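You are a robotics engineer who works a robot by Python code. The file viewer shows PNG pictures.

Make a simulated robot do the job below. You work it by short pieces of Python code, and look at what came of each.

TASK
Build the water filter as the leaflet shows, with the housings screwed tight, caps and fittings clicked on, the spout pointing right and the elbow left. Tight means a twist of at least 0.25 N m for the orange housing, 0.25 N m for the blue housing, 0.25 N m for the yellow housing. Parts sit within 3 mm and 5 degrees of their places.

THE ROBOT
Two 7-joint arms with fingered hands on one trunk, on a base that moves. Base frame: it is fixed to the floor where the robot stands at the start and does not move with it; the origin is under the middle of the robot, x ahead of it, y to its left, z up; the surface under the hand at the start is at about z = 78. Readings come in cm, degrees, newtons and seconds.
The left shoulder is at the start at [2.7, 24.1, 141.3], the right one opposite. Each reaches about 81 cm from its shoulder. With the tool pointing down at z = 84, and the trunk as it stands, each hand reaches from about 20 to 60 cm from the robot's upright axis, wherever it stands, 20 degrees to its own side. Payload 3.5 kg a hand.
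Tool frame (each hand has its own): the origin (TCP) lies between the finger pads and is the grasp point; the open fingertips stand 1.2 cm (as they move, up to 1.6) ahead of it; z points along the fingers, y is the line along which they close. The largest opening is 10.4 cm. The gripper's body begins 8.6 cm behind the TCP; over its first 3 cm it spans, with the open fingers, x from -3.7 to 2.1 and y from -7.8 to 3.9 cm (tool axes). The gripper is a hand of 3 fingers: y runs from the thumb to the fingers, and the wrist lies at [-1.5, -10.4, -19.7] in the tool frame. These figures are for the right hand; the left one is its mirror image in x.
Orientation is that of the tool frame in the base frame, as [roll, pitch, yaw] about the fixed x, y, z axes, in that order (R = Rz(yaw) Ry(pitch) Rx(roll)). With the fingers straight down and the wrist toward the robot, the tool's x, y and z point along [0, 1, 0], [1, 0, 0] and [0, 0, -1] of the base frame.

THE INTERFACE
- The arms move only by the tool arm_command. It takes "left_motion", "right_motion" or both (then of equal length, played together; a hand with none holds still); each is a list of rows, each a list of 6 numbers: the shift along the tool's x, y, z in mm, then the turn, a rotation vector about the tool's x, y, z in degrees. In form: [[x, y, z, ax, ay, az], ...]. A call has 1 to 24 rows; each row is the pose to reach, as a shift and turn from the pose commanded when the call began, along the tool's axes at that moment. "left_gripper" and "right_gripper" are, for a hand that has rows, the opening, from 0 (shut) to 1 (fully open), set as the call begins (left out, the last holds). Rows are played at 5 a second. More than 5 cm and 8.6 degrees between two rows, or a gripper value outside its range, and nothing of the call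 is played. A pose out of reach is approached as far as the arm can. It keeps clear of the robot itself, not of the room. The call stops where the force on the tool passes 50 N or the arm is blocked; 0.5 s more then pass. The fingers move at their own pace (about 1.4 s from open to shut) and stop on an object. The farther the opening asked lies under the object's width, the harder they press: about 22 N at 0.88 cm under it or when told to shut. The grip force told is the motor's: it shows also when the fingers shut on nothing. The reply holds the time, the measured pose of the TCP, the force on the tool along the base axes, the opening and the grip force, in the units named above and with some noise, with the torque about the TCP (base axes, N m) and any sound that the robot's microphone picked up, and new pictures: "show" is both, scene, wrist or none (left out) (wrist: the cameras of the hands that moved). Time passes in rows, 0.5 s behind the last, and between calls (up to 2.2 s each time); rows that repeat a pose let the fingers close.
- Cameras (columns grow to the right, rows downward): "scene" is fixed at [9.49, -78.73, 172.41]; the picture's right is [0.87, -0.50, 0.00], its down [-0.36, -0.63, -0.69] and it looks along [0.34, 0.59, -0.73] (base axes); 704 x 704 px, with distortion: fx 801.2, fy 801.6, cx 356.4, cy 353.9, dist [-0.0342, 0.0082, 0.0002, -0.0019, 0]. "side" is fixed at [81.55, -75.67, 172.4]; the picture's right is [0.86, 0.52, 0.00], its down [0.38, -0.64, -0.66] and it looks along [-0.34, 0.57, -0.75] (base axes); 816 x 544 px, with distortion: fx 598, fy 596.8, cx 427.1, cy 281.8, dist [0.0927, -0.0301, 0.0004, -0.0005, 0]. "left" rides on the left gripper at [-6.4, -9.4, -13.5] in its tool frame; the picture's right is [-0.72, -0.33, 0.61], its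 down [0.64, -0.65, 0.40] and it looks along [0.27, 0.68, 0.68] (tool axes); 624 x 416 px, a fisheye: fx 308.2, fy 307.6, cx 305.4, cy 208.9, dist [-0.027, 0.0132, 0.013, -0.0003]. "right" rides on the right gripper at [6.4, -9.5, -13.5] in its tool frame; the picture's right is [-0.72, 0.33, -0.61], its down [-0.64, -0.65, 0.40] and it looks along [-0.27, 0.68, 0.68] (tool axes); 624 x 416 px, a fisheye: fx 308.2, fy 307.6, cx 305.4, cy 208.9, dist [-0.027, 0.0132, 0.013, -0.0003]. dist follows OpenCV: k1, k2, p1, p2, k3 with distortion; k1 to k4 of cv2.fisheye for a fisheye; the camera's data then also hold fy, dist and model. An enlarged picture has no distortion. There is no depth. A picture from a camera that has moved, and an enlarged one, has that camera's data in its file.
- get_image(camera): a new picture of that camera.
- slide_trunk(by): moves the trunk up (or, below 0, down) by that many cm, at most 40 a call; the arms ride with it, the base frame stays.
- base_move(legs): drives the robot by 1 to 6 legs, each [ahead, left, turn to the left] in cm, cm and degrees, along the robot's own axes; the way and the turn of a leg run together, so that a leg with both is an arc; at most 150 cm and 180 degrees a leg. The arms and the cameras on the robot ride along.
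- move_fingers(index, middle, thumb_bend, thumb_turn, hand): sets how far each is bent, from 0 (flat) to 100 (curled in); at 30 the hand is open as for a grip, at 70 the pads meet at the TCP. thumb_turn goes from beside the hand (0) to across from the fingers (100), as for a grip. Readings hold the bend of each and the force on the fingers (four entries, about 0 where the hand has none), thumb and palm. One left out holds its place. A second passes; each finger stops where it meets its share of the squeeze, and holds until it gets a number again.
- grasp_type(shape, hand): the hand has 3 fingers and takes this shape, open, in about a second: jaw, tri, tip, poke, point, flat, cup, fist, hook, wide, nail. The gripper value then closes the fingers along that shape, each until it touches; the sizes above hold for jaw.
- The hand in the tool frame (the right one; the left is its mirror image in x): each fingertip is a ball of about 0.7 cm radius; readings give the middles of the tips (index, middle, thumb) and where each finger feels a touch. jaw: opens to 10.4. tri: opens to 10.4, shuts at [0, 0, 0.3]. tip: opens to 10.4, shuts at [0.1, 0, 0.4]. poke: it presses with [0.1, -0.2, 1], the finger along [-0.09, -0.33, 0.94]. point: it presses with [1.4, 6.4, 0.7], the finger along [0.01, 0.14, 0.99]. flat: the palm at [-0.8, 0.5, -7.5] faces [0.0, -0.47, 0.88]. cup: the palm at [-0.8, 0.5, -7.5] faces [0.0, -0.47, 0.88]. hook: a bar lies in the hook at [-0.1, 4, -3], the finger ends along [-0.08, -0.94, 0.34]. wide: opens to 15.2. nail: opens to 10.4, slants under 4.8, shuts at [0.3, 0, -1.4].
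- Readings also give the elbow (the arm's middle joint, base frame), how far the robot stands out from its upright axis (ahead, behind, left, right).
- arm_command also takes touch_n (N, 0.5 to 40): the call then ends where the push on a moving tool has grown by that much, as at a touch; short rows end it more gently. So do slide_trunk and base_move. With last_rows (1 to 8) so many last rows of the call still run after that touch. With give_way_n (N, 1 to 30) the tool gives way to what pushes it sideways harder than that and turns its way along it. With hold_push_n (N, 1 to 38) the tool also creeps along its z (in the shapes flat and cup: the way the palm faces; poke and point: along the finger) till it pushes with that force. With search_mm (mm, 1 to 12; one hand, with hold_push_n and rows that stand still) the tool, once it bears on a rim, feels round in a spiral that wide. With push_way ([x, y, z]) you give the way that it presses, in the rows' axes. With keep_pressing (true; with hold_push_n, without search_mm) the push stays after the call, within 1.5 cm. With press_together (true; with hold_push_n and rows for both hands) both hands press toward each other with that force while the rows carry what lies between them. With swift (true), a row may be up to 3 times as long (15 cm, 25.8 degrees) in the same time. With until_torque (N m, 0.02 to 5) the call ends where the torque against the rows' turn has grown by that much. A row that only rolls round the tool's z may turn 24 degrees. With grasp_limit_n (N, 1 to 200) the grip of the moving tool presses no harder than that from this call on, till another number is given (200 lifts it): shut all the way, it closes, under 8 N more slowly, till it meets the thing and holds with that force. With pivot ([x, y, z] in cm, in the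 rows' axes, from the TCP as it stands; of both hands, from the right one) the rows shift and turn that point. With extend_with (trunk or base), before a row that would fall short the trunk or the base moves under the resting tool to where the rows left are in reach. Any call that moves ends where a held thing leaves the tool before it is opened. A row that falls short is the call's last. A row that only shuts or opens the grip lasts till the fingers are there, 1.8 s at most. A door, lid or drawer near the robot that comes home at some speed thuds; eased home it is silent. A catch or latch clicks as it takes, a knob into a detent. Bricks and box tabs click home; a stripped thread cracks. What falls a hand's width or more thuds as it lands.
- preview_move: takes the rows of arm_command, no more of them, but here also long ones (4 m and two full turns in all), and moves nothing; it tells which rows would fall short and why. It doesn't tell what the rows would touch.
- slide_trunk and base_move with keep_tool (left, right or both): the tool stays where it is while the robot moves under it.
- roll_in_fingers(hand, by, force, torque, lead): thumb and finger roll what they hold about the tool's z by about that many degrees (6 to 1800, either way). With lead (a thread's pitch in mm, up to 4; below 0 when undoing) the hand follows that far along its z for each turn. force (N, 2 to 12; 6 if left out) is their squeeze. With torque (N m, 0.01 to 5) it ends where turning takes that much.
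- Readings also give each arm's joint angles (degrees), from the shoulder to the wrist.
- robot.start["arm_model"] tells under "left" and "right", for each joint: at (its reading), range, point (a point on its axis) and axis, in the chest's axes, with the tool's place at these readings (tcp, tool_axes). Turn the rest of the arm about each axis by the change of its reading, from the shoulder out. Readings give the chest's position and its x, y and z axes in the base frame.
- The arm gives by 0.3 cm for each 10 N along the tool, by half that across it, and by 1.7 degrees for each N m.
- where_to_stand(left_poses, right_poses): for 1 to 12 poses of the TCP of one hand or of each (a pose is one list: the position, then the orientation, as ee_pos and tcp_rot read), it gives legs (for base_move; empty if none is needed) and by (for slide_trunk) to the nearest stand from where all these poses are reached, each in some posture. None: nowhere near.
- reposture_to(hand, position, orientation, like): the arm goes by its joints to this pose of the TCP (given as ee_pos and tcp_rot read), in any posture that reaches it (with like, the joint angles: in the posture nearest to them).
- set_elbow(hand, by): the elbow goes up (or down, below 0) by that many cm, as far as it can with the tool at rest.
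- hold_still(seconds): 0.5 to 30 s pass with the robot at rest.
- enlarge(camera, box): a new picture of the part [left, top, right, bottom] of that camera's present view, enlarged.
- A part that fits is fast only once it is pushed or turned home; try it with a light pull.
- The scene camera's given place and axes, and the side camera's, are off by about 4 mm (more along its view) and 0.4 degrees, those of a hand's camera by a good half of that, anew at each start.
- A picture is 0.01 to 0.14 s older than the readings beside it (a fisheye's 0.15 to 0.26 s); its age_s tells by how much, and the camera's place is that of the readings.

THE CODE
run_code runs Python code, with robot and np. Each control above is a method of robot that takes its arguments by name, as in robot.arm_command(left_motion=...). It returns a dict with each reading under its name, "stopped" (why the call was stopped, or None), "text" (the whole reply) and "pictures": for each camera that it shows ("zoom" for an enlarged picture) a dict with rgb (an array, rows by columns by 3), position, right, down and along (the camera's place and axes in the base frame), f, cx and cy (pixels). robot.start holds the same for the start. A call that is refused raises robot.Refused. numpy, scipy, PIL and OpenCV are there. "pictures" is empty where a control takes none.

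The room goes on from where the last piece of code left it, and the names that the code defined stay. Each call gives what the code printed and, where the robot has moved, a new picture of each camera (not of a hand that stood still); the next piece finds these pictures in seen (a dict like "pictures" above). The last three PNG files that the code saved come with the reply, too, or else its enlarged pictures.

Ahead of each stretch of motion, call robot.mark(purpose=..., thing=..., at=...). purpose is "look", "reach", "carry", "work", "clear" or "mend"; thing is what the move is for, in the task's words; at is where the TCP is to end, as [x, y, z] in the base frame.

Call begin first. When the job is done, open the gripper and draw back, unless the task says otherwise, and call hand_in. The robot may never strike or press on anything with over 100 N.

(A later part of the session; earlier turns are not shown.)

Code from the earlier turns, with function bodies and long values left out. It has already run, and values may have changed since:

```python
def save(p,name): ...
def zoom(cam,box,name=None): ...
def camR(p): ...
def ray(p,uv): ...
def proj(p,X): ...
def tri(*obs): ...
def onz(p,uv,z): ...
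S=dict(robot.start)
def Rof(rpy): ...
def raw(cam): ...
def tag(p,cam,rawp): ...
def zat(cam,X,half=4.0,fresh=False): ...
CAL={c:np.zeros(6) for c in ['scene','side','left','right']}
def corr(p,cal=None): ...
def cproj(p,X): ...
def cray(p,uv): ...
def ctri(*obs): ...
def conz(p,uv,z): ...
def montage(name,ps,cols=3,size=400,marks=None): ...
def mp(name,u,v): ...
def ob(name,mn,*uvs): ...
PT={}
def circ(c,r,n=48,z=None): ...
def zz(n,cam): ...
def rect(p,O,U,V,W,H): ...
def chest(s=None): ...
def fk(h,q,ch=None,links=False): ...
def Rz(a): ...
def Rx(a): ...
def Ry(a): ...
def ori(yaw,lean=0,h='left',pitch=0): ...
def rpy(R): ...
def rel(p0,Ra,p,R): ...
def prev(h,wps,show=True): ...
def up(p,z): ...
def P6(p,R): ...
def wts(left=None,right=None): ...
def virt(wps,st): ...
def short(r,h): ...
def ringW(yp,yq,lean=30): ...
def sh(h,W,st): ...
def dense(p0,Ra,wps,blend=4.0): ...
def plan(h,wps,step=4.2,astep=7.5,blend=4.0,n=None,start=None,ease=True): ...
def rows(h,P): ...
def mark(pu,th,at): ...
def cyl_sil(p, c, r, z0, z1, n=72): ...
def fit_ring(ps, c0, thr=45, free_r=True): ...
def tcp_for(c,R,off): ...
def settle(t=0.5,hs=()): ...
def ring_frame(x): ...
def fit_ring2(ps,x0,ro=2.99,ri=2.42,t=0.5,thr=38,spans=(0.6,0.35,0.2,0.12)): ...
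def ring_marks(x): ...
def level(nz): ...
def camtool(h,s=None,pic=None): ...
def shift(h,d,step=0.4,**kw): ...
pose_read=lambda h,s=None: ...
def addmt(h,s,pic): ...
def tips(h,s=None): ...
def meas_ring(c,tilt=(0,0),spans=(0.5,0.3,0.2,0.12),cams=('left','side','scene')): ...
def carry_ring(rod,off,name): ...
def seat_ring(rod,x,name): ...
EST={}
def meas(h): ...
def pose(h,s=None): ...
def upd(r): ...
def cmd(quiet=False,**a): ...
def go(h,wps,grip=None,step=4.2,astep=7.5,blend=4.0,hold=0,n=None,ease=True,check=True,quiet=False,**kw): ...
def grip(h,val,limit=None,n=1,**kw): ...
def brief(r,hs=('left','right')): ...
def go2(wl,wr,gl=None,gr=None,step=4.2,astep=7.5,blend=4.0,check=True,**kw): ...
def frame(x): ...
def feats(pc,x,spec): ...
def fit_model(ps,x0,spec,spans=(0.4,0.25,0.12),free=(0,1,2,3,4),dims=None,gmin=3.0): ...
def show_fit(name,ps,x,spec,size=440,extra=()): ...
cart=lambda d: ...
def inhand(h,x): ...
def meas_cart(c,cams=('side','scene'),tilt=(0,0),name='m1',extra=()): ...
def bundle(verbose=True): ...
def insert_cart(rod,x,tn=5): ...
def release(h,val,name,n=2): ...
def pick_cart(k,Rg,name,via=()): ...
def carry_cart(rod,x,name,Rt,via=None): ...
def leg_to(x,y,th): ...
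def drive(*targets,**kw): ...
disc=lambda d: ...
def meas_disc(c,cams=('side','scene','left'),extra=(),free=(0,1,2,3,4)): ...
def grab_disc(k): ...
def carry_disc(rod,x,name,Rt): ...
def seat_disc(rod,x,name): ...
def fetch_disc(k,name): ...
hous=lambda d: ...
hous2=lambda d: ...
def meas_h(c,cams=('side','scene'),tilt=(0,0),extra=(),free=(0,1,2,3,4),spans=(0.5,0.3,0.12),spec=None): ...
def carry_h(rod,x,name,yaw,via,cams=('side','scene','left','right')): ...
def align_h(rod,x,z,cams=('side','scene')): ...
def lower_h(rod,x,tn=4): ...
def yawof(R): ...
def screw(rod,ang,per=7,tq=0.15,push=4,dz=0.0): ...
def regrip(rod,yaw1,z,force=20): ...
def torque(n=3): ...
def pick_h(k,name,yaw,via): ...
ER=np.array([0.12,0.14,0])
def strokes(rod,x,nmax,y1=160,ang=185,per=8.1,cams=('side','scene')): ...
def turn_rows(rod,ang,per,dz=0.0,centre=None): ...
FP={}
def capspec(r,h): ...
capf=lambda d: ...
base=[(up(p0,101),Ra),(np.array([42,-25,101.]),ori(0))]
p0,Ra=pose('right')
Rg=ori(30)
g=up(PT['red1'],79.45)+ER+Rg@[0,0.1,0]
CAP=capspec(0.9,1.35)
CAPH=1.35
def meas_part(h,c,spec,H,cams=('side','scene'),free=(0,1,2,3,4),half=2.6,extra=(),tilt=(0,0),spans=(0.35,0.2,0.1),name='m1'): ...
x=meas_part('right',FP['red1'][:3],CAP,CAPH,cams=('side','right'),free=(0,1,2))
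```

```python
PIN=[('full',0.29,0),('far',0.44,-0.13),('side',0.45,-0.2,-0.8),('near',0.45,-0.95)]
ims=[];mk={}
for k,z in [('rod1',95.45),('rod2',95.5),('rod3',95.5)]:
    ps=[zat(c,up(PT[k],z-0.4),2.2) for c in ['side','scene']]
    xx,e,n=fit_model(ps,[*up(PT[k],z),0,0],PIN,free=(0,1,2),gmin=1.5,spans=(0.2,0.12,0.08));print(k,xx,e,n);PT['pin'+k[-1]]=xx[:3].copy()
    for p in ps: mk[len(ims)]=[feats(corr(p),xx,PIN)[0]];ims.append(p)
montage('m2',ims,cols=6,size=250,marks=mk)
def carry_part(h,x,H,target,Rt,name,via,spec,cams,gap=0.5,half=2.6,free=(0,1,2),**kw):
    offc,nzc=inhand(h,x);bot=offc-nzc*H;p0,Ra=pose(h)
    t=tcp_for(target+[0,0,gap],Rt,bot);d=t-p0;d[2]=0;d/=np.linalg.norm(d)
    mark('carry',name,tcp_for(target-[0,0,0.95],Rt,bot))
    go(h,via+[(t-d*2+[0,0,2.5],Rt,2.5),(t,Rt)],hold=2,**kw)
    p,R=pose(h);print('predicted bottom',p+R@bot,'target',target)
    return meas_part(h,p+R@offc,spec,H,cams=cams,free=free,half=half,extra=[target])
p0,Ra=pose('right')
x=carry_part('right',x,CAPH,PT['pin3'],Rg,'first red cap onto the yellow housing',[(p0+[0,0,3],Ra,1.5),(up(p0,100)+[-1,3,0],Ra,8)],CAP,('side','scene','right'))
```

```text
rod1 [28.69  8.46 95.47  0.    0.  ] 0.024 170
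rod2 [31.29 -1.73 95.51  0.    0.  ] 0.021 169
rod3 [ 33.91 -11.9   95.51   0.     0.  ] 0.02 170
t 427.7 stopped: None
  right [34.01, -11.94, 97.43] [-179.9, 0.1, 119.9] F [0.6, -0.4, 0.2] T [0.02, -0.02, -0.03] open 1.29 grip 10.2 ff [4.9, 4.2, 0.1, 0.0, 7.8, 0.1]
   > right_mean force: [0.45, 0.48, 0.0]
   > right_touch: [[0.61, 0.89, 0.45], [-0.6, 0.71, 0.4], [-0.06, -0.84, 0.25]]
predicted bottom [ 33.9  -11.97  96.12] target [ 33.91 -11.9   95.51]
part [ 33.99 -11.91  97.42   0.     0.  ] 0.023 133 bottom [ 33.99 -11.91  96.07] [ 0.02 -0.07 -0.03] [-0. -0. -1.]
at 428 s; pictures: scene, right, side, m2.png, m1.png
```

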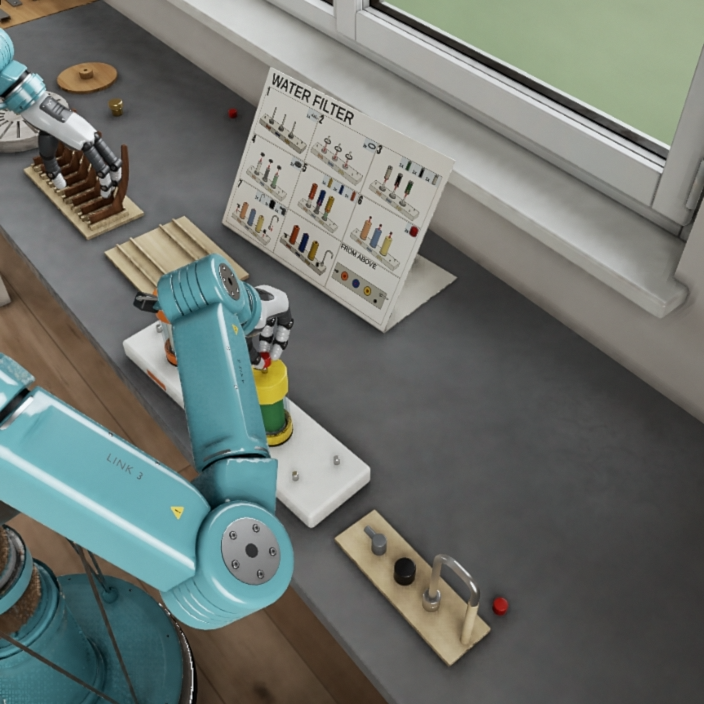

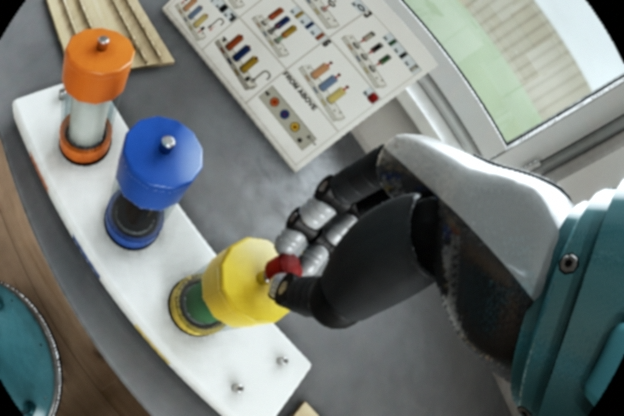

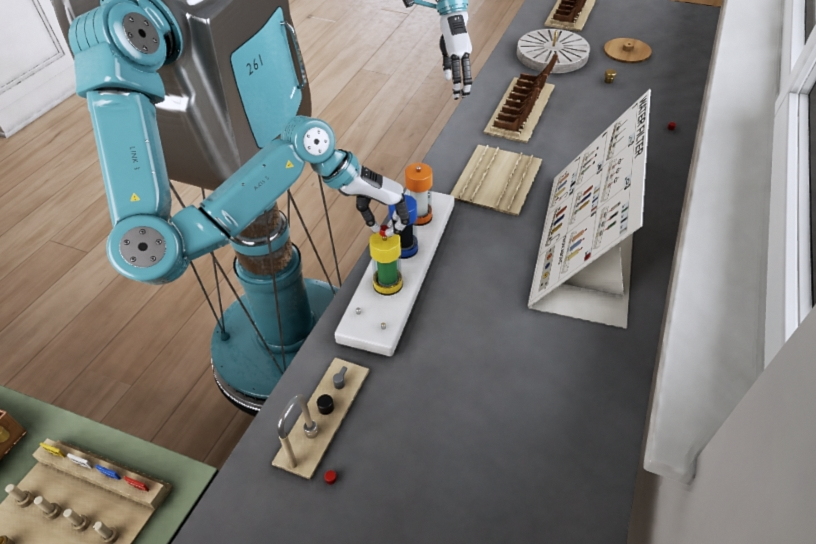

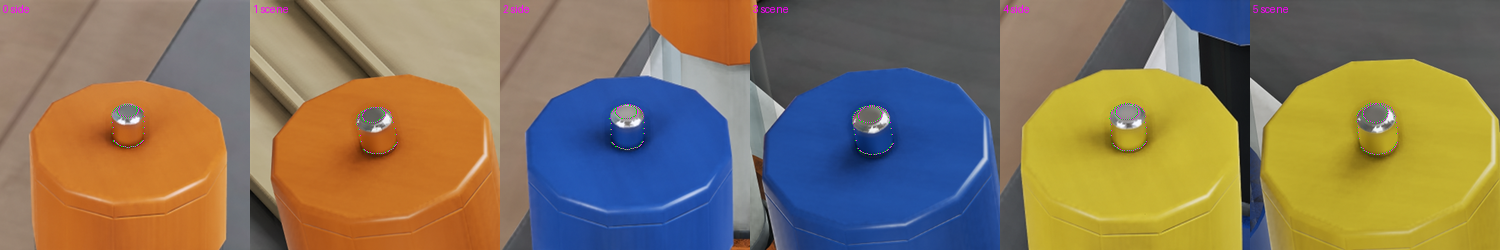

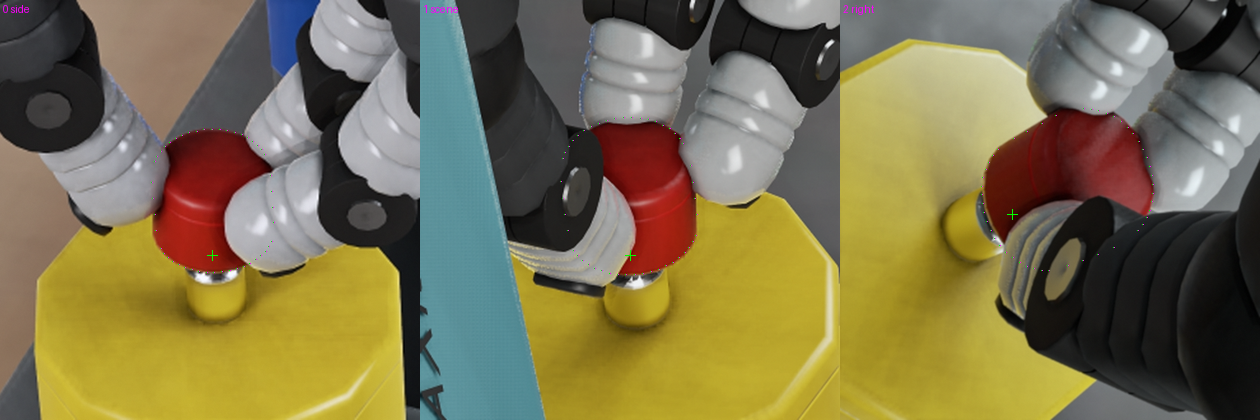

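```python
x=meas_part('right',x[:3],CAP,CAPH,cams=('side','scene','right'),spans=(0.15,0.1))
def lower_part(h,x,H,target,depth=1.05,tn=4,lev=True,step=0.22):
    offc,nzc=inhand(h,x);bot=offc-nzc*H;p,R=pose(h);Rt=level(R@nzc)@R if lev else R
    go(h,[(tcp_for(target+[0,0,0.2],Rt,bot),Rt,0.1),(tcp_for(target-[0,0,depth],Rt,bot),Rt)],step=step,astep=2,touch_n=tn,ease=False)
    p,R=pose(h);b=p+R@bot;print('bottom',b,'depth on pin',round(target[2]-b[2],2));return b,p+R@offc
print('tilt',x[3:5])
```

```text
part [ 34.03 -11.93  97.42   1.57   2.55] 0.021 139 bottom [ 33.97 -11.89  96.07] [-0.02 -0.05 -0.03] [-0.05  0.02 -1.  ]
tilt [1.57 2.55]
at 428 s; pictures: m1.png
```

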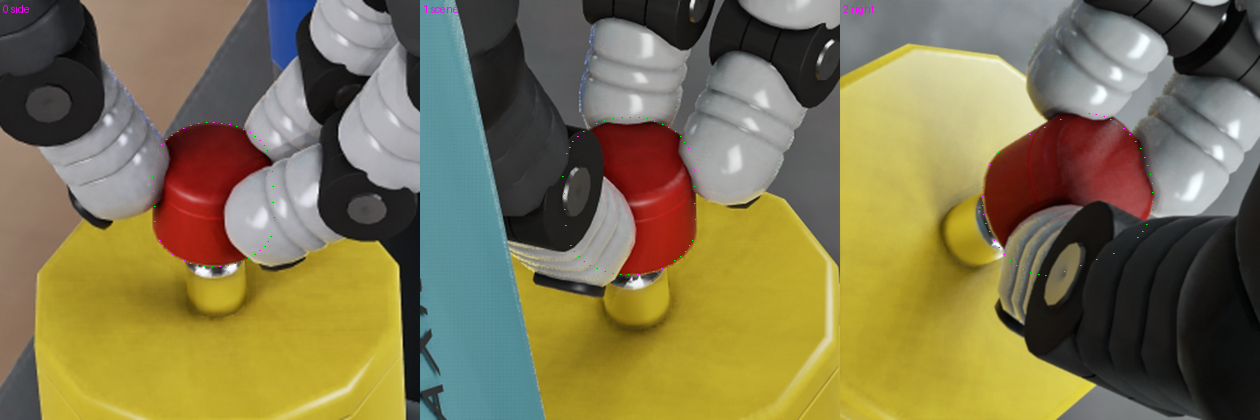

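```python
b,c=lower_part('right',x,CAPH,PT['pin3'],lev=False)
x=meas_part('right',c,CAP,CAPH,cams=('side','scene','right'))
```

```text
t 429.9 stopped: None
  right [33.93, -11.89, 95.96] [179.9, 0.0, 120.0] F [-0.3, 0.1, 1.9] T [0.01, -0.02, 0.03] open 1.16 grip 10.2 ff [4.5, 4.3, 0.0, 0.0, 7.0, 0.0]
   > right_touch: [[0.65, 0.83, 0.38], [-0.61, 0.75, 0.37], [0.02, -0.78, 0.34]]
bottom [ 33.89 -11.93  94.54] depth on pin 0.97
part [ 33.77 -12.    96.03   1.6   -6.98] 0.018 129 bottom [ 33.93 -11.96  94.69] [ 0.04 -0.22 -0.17] [ 0.04 -0.12 -0.99]
at 430 s; pictures: scene, right, side, m1.png
```

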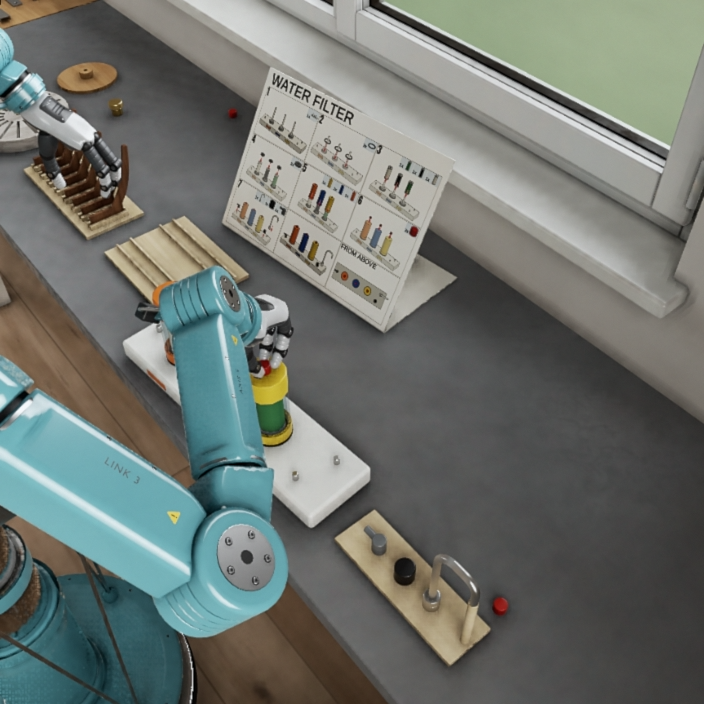

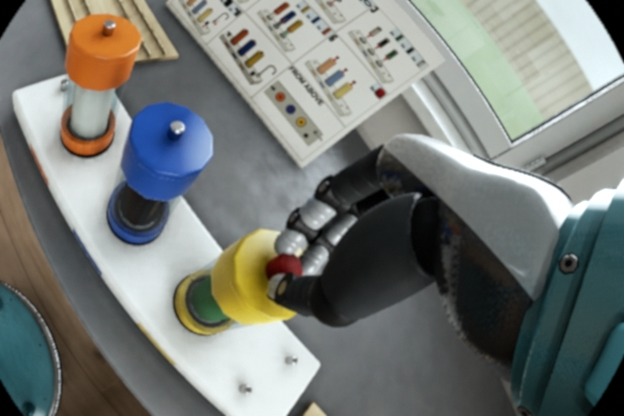

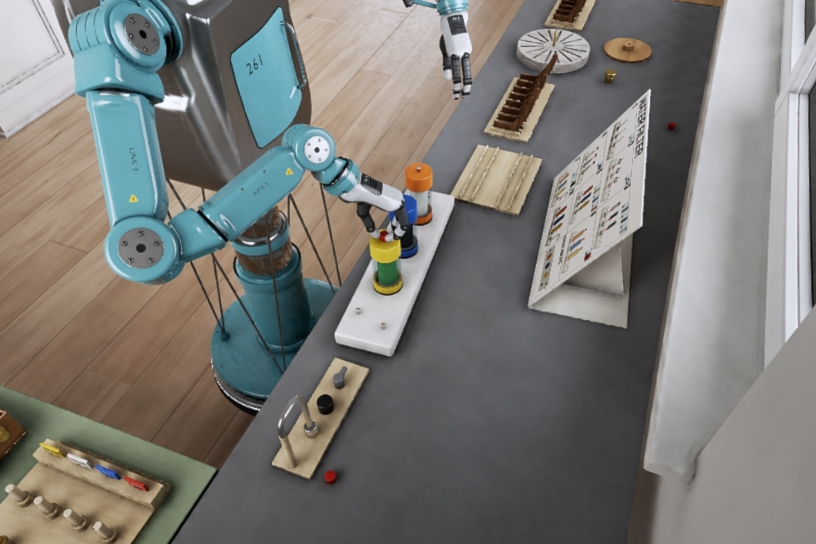

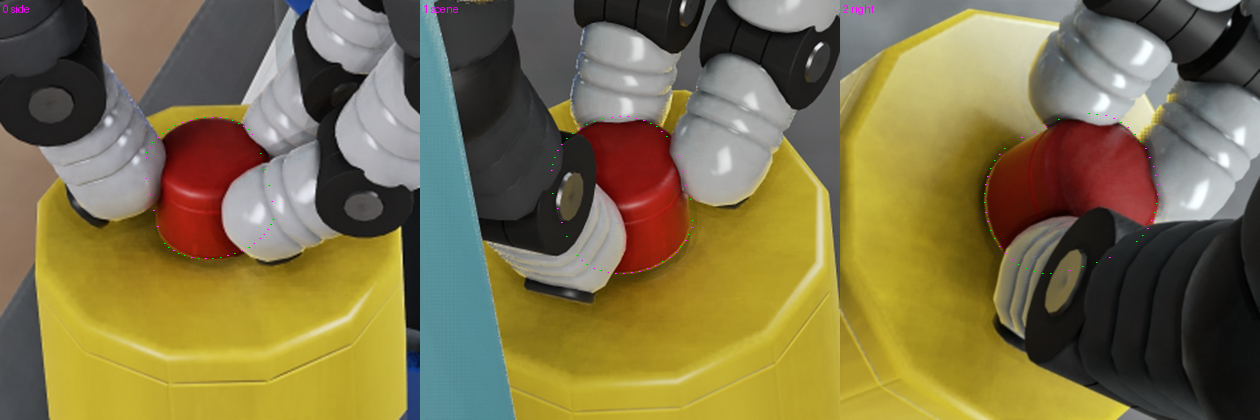

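```python
def press(h,n,rows_=6,limit=None,val=None):
    z0=pose(h)[0][2];a={h+'_motion':[[0]*6]*rows_,'hold_push_n':n}
    if limit: a['grasp_limit_n']=limit
    if val is not None: a[h+'_gripper']=val
    r=cmd(**a);EST.pop(h,None);print('sank',round(z0-pose(h)[0][2],2));return r
mark('work','first red cap, press it home',pose('right')[0]-[0,0,.2])
r=press('right',12,rows_=7,limit=20,val=0.0)
x=meas_part('right',up(PT['pin3'],95.9),CAP,CAPH,cams=('side','scene','right'))
```

```text
t 431.4 stopped: None
  right [34.15, -12.01, 95.36] [179.7, 0.1, 119.8] F [0.0, -3.1, 11.1] T [-0.02, 0.05, 0.0] open 1.02 grip 19.9 ff [12.0, 12.1, 0.0, 0.1, 25.8, 0.0]
   > right_mean force: [0.51, -1.43, 8.06]
   > right_touch: [[0.67, 0.83, 0.29], [-0.51, 0.46, 0.6], [0.18, -1.08, 0.33]]
   > heard: snap
sank 0.47
part [ 33.82 -11.96  95.9    2.03  -8.24] 0.024 131 bottom [ 34.02 -11.92  94.56] [ 0.23 -0.22 -0.51] [ 0.04 -0.14 -0.99]
at 431 s; pictures: scene, right, side, m1.png
```

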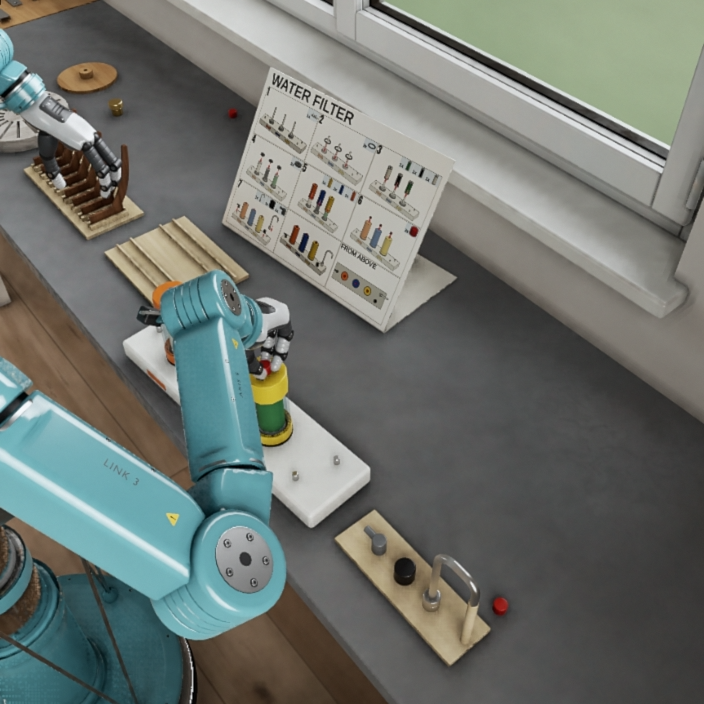

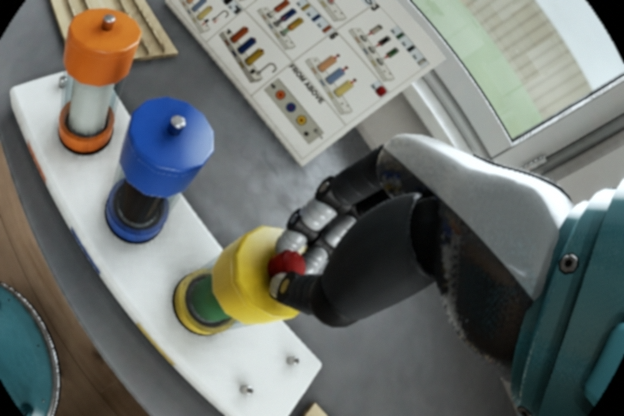

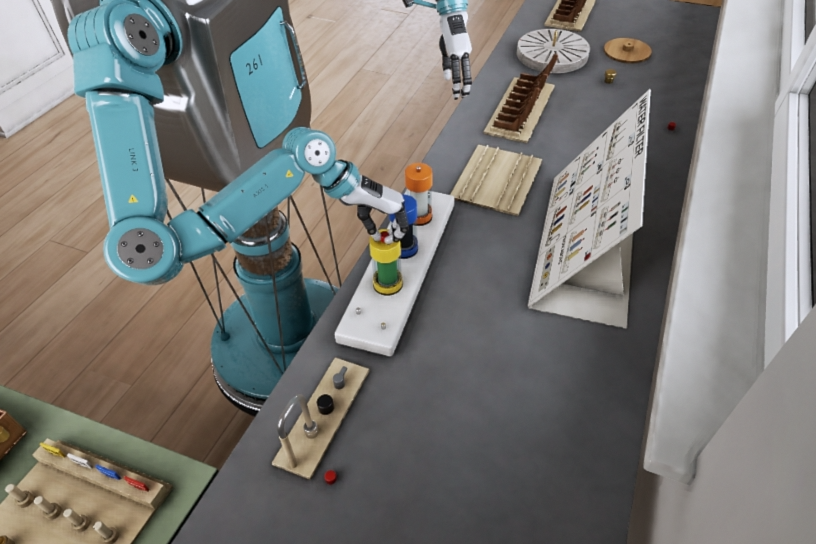

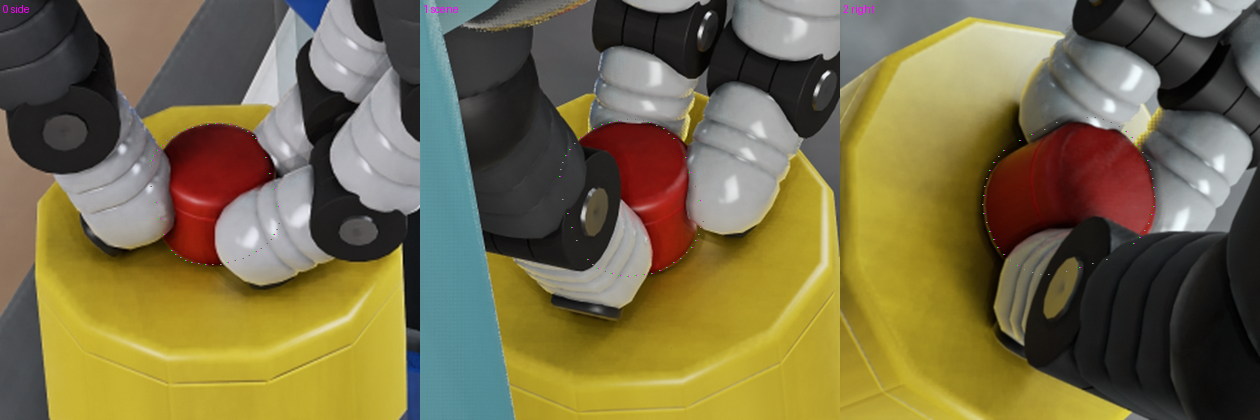

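```python
def pulltest(h,first=0.4,limit=8):
    z0=pose(h)[0][2]
    shift(h,[0,0,first],step=0.15,grasp_limit_n=limit,hold=2,ease=False)
    if S[h+'_mean force'][2]>-1.2:
        shift(h,[0,0,0.5],step=0.08,touch_n=2.0+max(S[h+'_mean force'][2],0),ease=False)
    print('rose',round(pose(h)[0][2]-z0,2),'Fz',S[h+'_contact_force'][2])
mark('work','first red cap, light pull',pose('right')[0]+[0,0,.4])
pulltest('right')
release('right',0.32,'first red cap')
x=meas_part('right',up(PT['pin3'],95.9),CAP,CAPH,cams=('side','scene','right'))
```

```text
t 432.6 stopped: None
  right [34.11, -11.98, 95.4] [179.8, 0.1, 119.9] F [0.7, -1.0, 5.8] T [-0.01, 0.0, 0.02] open 1.1 grip 7.9 ff [6.1, 4.3, 0.1, 0.0, 8.9, 0.0]
   > right_mean force: [0.82, -0.93, 5.0]
   > right_touch: [[0.74, 0.85, 0.28], [-0.48, 0.58, 0.41], [0.12, -1.0, 0.37]]
t 434.2 stopped: None
  right [33.9, -11.95, 95.69] [-179.9, 0.1, 119.9] F [0.6, -0.6, -3.6] T [-0.02, -0.01, 0.01] open 0.99 grip 7.7 ff [6.1, 4.2, 0.0, 0.0, 5.9, 0.0]
   > right_touch: [[0.65, 0.9, 0.27], [-0.5, 0.72, 0.45], [-0.01, -0.76, 0.29]]
rose 0.41 Fz -3.6
part [ 33.9  -11.94  95.87   0.64   1.23] 0.016 148 bottom [ 33.87 -11.93  94.52] [ 0.08 -0.06 -0.07] [-0.02  0.01 -1.  ]
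at 436 s; pictures: scene, right, side, m1.png
```

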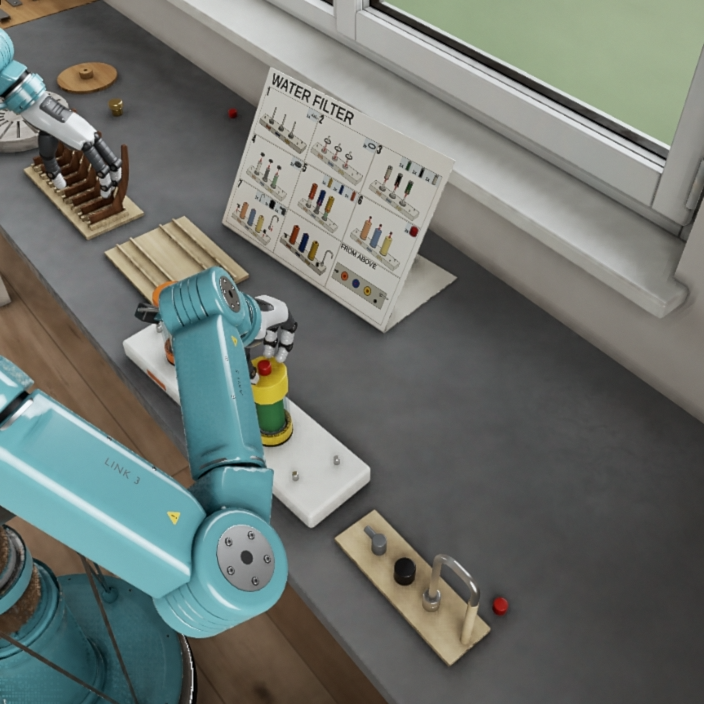

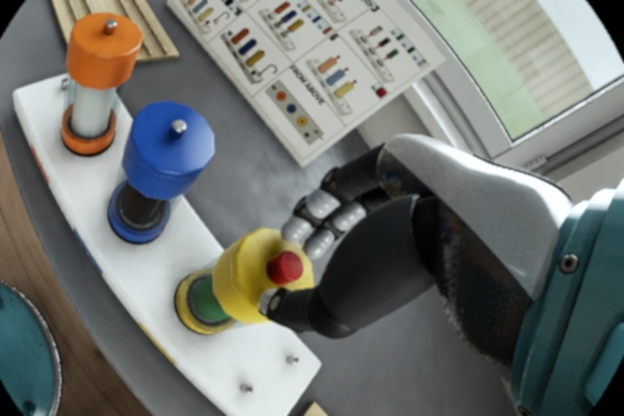

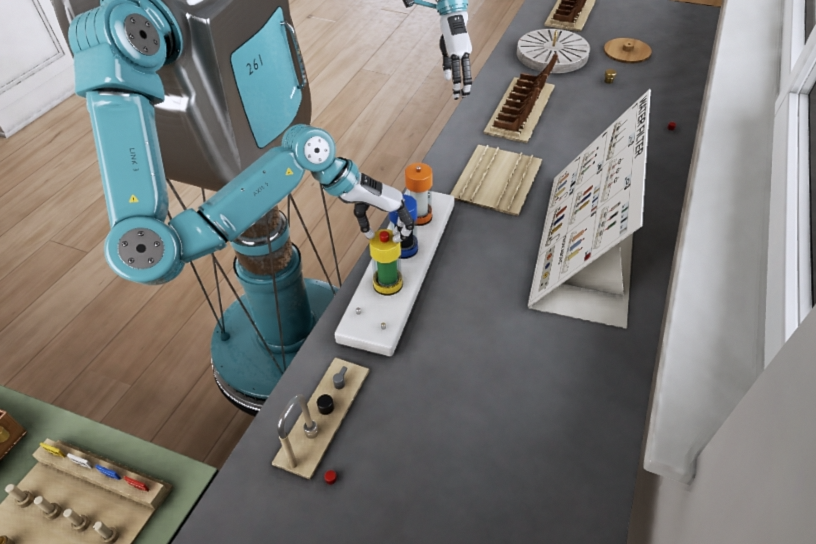

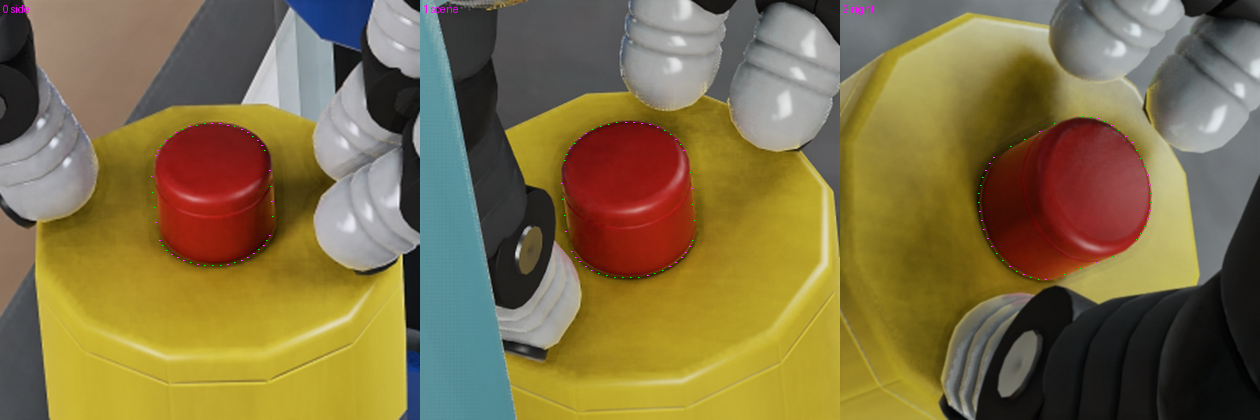

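```python
ax=np.array([0,0.618,0.786]);W0=np.array([-1.5,-10.4,-19.7]);e1=np.array([1.,0,0]);e2=np.cross(ax,e1)
def hand_pts(n=40,sgn=1):
    a=np.linspace(0,2*np.pi,n,endpoint=False);P=[]
    for s,r in [(5.2,3.9),(7.8,3.9)]: P.append(W0+ax*s+r*(np.outer(np.cos(a),e1)+np.outer(np.sin(a),e2)))
    P.append(np.array([[-3.7,y,z] for y,z in [(-5,-11.6),(-3,-10.5),(-1,-9.5),(0,-8.6),(2,-8)]]))
    return [q*[sgn,1,1] for q in P]
p,R=pose('right')
montage('m1',[zat(c,p+R@[0,-6,-13],11) for c in ['side','scene']],cols=2,size=650,marks=[p+q@R.T for q in hand_pts()])
SPO=np.array([[40,-44.27,z] for z in np.linspace(81,90.3,10)]+[[40.5-0.515*np.cos(a),-47.24+2.97*np.cos(a),90.3+3*np.sin(a)] for a in np.linspace(0,np.pi,13)]+[[41.03,-50.21,z] for z in np.linspace(80,90.3,10)])
for y in (-85,-95,-100):
    Rr=ori(y);best=min((np.linalg.norm((up(PT['red2'],z)+np.vstack(hand_pts())@Rr.T)[:,None]-SPO[None],axis=2).min(),z) for z in np.linspace(79.4,90,12));print(y,best)
```

```text
-85 (np.float64(1.9862665492729474), np.float64(79.4))
-95 (np.float64(2.505554923997175), np.float64(82.2909090909091))
-100 (np.float64(2.363752732454687), np.float64(82.2909090909091))
at 436 s; pictures: m1.png
```

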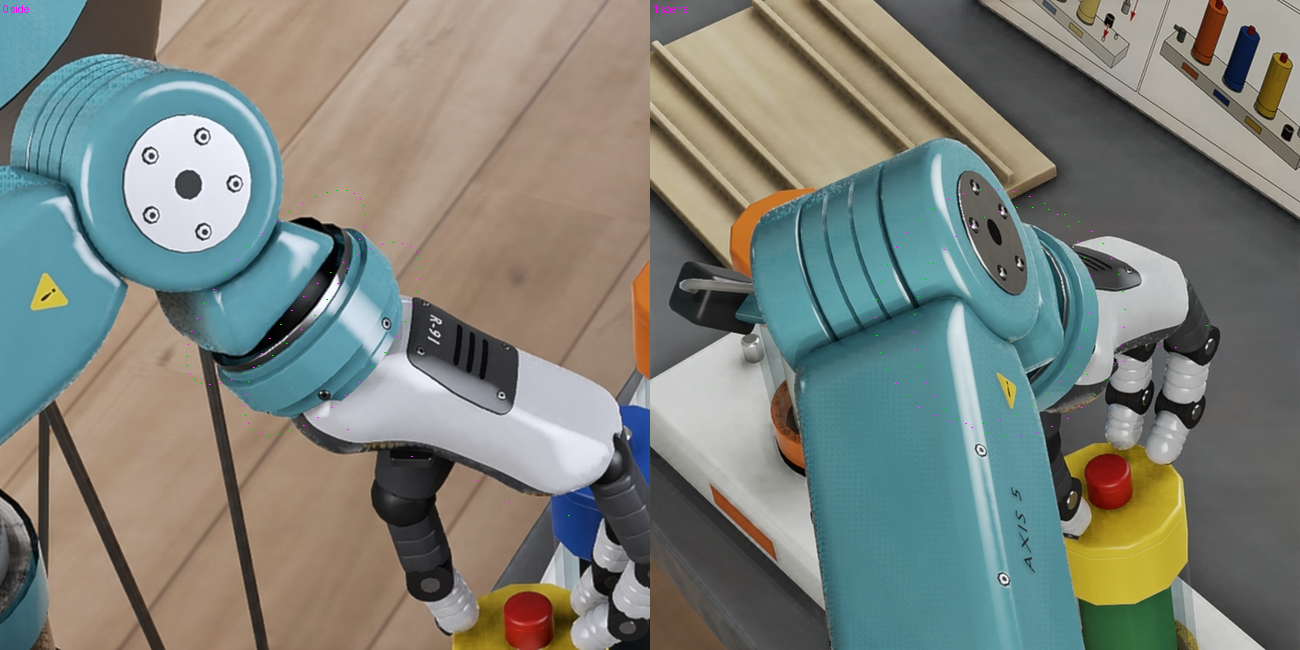

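```python
p0,Ra=pose('right')
Rg2=ori(-92);g=up(FP['red2'],79.42)+ER*0.7+Rg2@[0,0.1,0]
mark('reach','second red cap',g)
go('right',[(up(p0,99.5),Ra,2.5),(up(g,99.5)+[0.5,3,0],ori(-84),5),(up(g,93)+[0.5,0,0],Rg2)],grip=0.30,astep=8.2)
print(S['right_elbow'],S['right_joint angles'])
go('right',[(g+[0.3,0,6],Rg2),(g+[0,0,2.0],Rg2)],step=2.5,hold=1)
print(pose('right')[0],g,S['right_elbow'])
go('right',[(g,Rg2)],step=0.8,touch_n=3)
if S['stopped'] is not None: shift('right',[0,0,0.12],quiet=True)
grip('right',0.0,10)
x=meas_part('right',FP['red2'][:3],CAP,CAPH,cams=('side','scene','right'),free=(0,1,2))
```

```text
t 439.7 stopped: None
  right [47.99, -48.42, 92.92] [-179.8, 0.1, -1.9] F [0.1, -0.3, 0.6] T [0.01, 0.01, 0.0] open 3.09 grip 0.0 ff [0.0, 0.1, 0.0, 0.1, 0.0, 0.0]
[19.25, -42.59, 111.37] [37.1, 45.4, -18.9, 71.0, 11.8, -104.6, 98.8]
t 441.3 stopped: None
  right [47.44, -48.7, 81.42] [179.9, -0.2, -1.9] F [-0.5, 0.3, 0.8] T [0.03, -0.02, 0.0] open 3.09 grip 0.1 ff [0.0, 0.0, 0.0, 0.0, 0.0, 0.0]
[ 47.49 -48.79  81.39] [ 47.46 -48.8   79.42] [19.42, -39.16, 108.46]
t 442.6 stopped: None
  right [47.54, -49.05, 79.5] [179.9, -0.2, -1.9] F [0.3, 0.1, 0.8] T [-0.01, 0.0, 0.01] open 3.09 grip 0.0 ff [0.1, 0.0, 0.1, 0.0, 0.0, 0.0]
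t 443.9 stopped: None
  right [47.56, -49.05, 79.51] [179.9, -0.2, -1.9] F [1.4, -0.5, -0.5] T [-0.01, 0.02, -0.04] open 1.12 grip 10.1 ff [3.0, 5.3, 0.0, 0.0, 7.4, 0.0]
   > right_mean force: [-0.13, 0.09, 0.07]
   > right_touch: [[0.5, 0.65, 0.35], [-0.71, 0.8, 0.36], [-0.02, -0.76, 0.15]]
part [ 47.36 -48.98  79.16   0.     0.  ] 0.036 124 bottom [ 47.36 -48.98  77.81] [-0.19  0.04  0.3 ] [ 0.  0. -1.]
at 444 s; pictures: scene, right, side, m1.png
```

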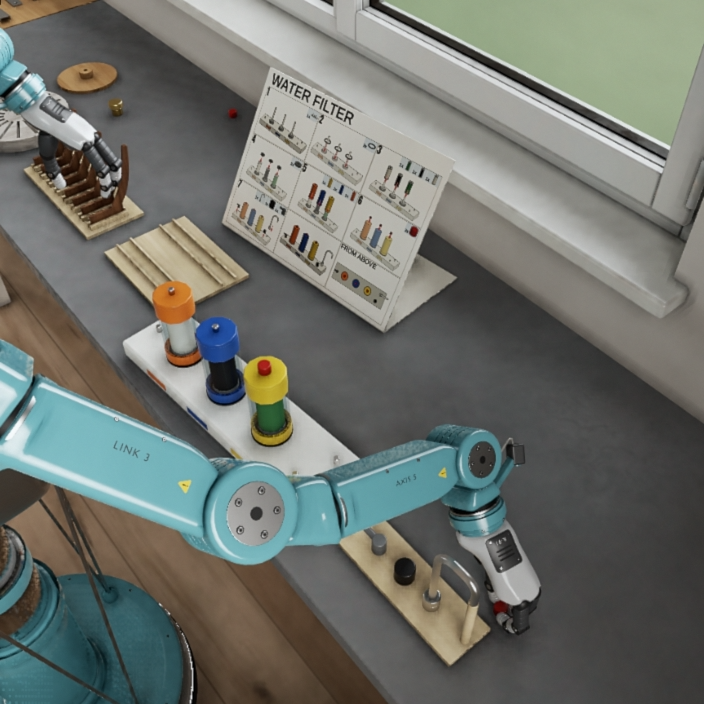

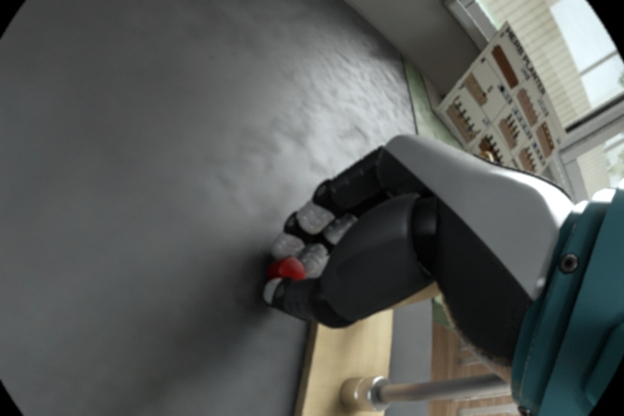

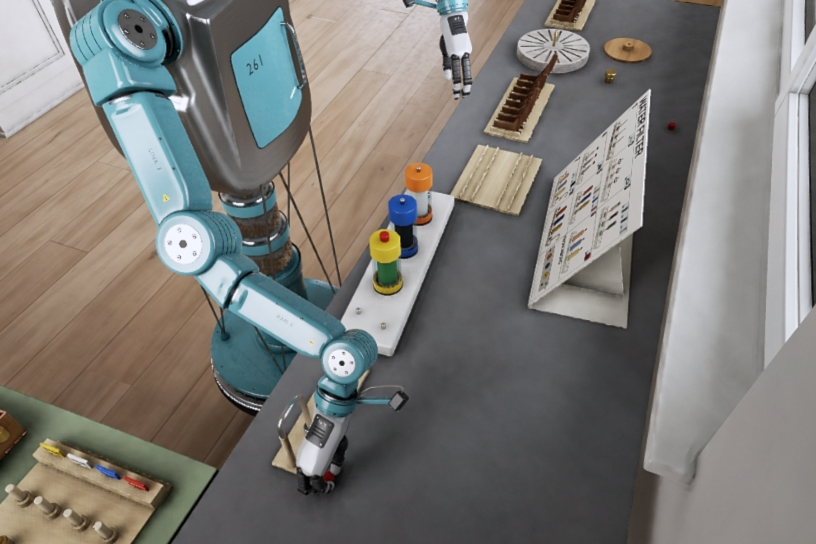

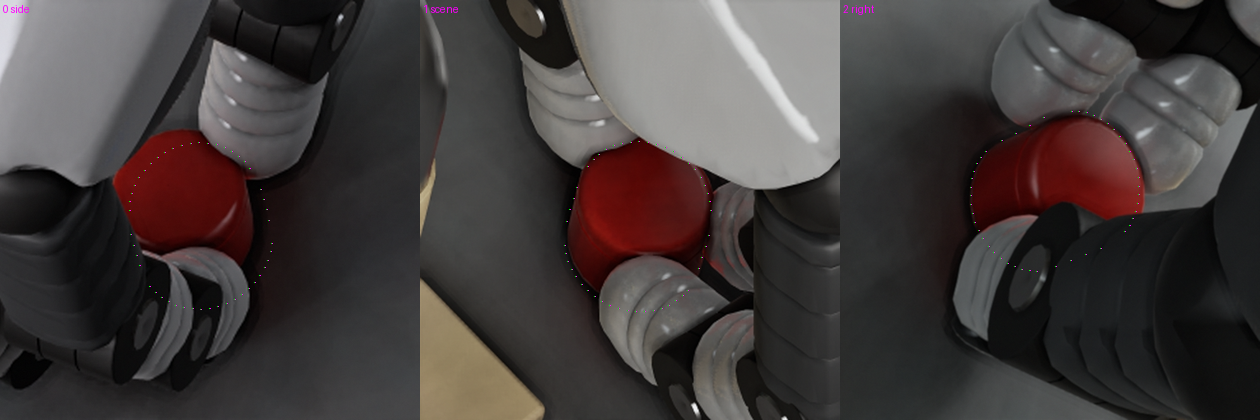

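```python
p0,Ra=pose('right');x=np.array([*(p0+Ra@[-0.03,-0.07,-0.03]),0,0])
mark('carry','second red cap onto the blue housing',PT['pin2'])
go('right',[(p0+[0.2,0,3],Ra,1.5),(up(p0,95)+[0.7,0,0],Ra)],step=4)
x=np.array([*(pose('right')[0]+pose('right')[1]@[-0.03,-0.07,-0.03]),0,0]);p1,_=pose('right')
x=carry_part('right',x,CAPH,PT['pin2'],Rg,'second red cap onto the blue housing',[(up(p1,101)+[0,2,0],Ra,4),(np.array([40,-12,101.5]),ori(0),8)],CAP,('side','scene','right'),free=(0,1,2,3,4),astep=8.2,step=4.6)
```

```text
t 445.6 stopped: None
  right [48.21, -48.79, 94.87] [-180.0, -0.3, -1.9] F [-0.6, -0.2, 0.8] T [-0.02, 0.0, -0.02] open 0.94 grip 9.4 ff [4.4, 6.3, 0.1, 0.0, 8.4, 0.0]
   > right_touch: [[0.52, 0.63, 0.39], [-0.72, 0.86, 0.21], [0.05, -0.81, 0.17]]
t 449.8 stopped: None
  right [31.28, -1.72, 97.4] [-179.7, 0.1, 119.8] F [0.2, 0.1, -0.8] T [0.03, 0.01, 0.02] open 0.82 grip 10.7 ff [3.3, 7.0, 0.0, 0.1, 8.1, 0.0]
   > right_mean force: [-0.27, 0.15, -0.05]
   > right_touch: [[0.49, 0.57, 0.34], [-0.67, 0.8, 0.27], [-0.12, -0.77, 0.32]]
predicted bottom [31.34 -1.8  96.02] target [31.29 -1.73 95.51]
part [31.48 -2.01 97.55  0.45 -2.98] 0.01 117 bottom [31.55 -2.   96.2 ] [-0.29 -0.06 -0.21] [ 0.02 -0.06 -1.  ]
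at 450 s; pictures: scene, right, side, m1.png
```

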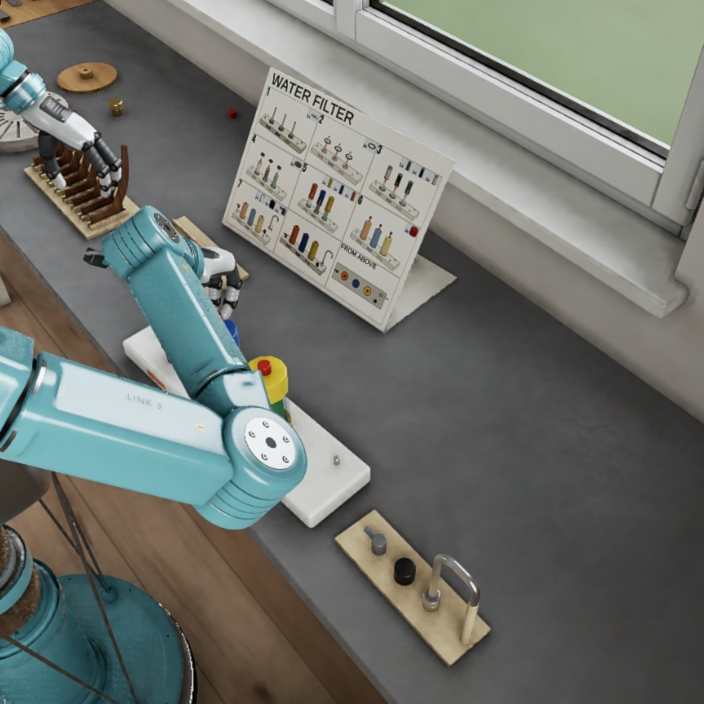

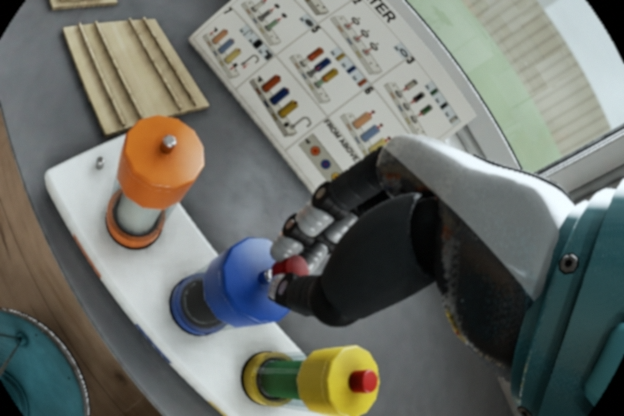

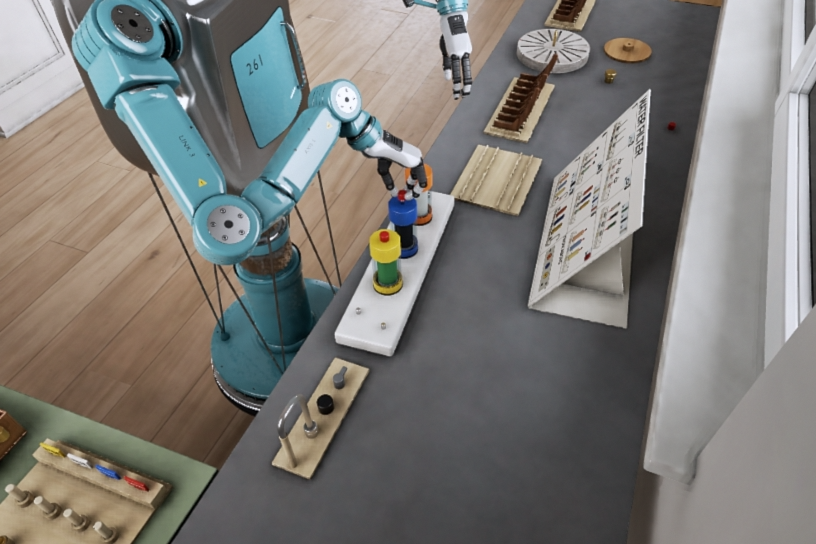

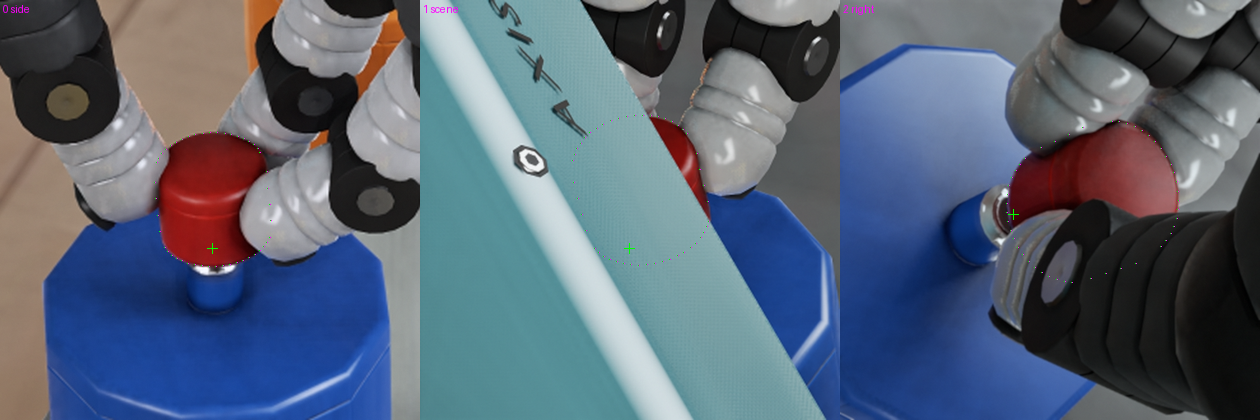

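```python
b,c=lower_part('right',x,CAPH,PT['pin2'],lev=False,depth=0.95)
x=meas_part('right',c,CAP,CAPH,cams=('side','right','left'))
```

```text
t 452.0 stopped: None
  right [31.23, -1.33, 95.76] [-179.7, 0.1, 119.8] F [0.4, 0.3, 0.0] T [0.01, 0.06, -0.02] open 1.07 grip 9.7 ff [3.1, 6.8, 0.1, 0.0, 8.6, 0.1]
   > right_touch: [[0.47, 0.57, 0.32], [-0.81, 0.79, 0.16], [-0.05, -0.83, 0.17]]
bottom [31.36 -1.71 94.55] depth on pin 0.95
part [31.36 -1.73 96.11  0.07  5.43] 0.025 126 bottom [31.23 -1.73 94.77] [-0.34 -0.   -0.42] [-0.05  0.08 -1.  ]
at 452 s; pictures: scene, right, side, m1.png
```

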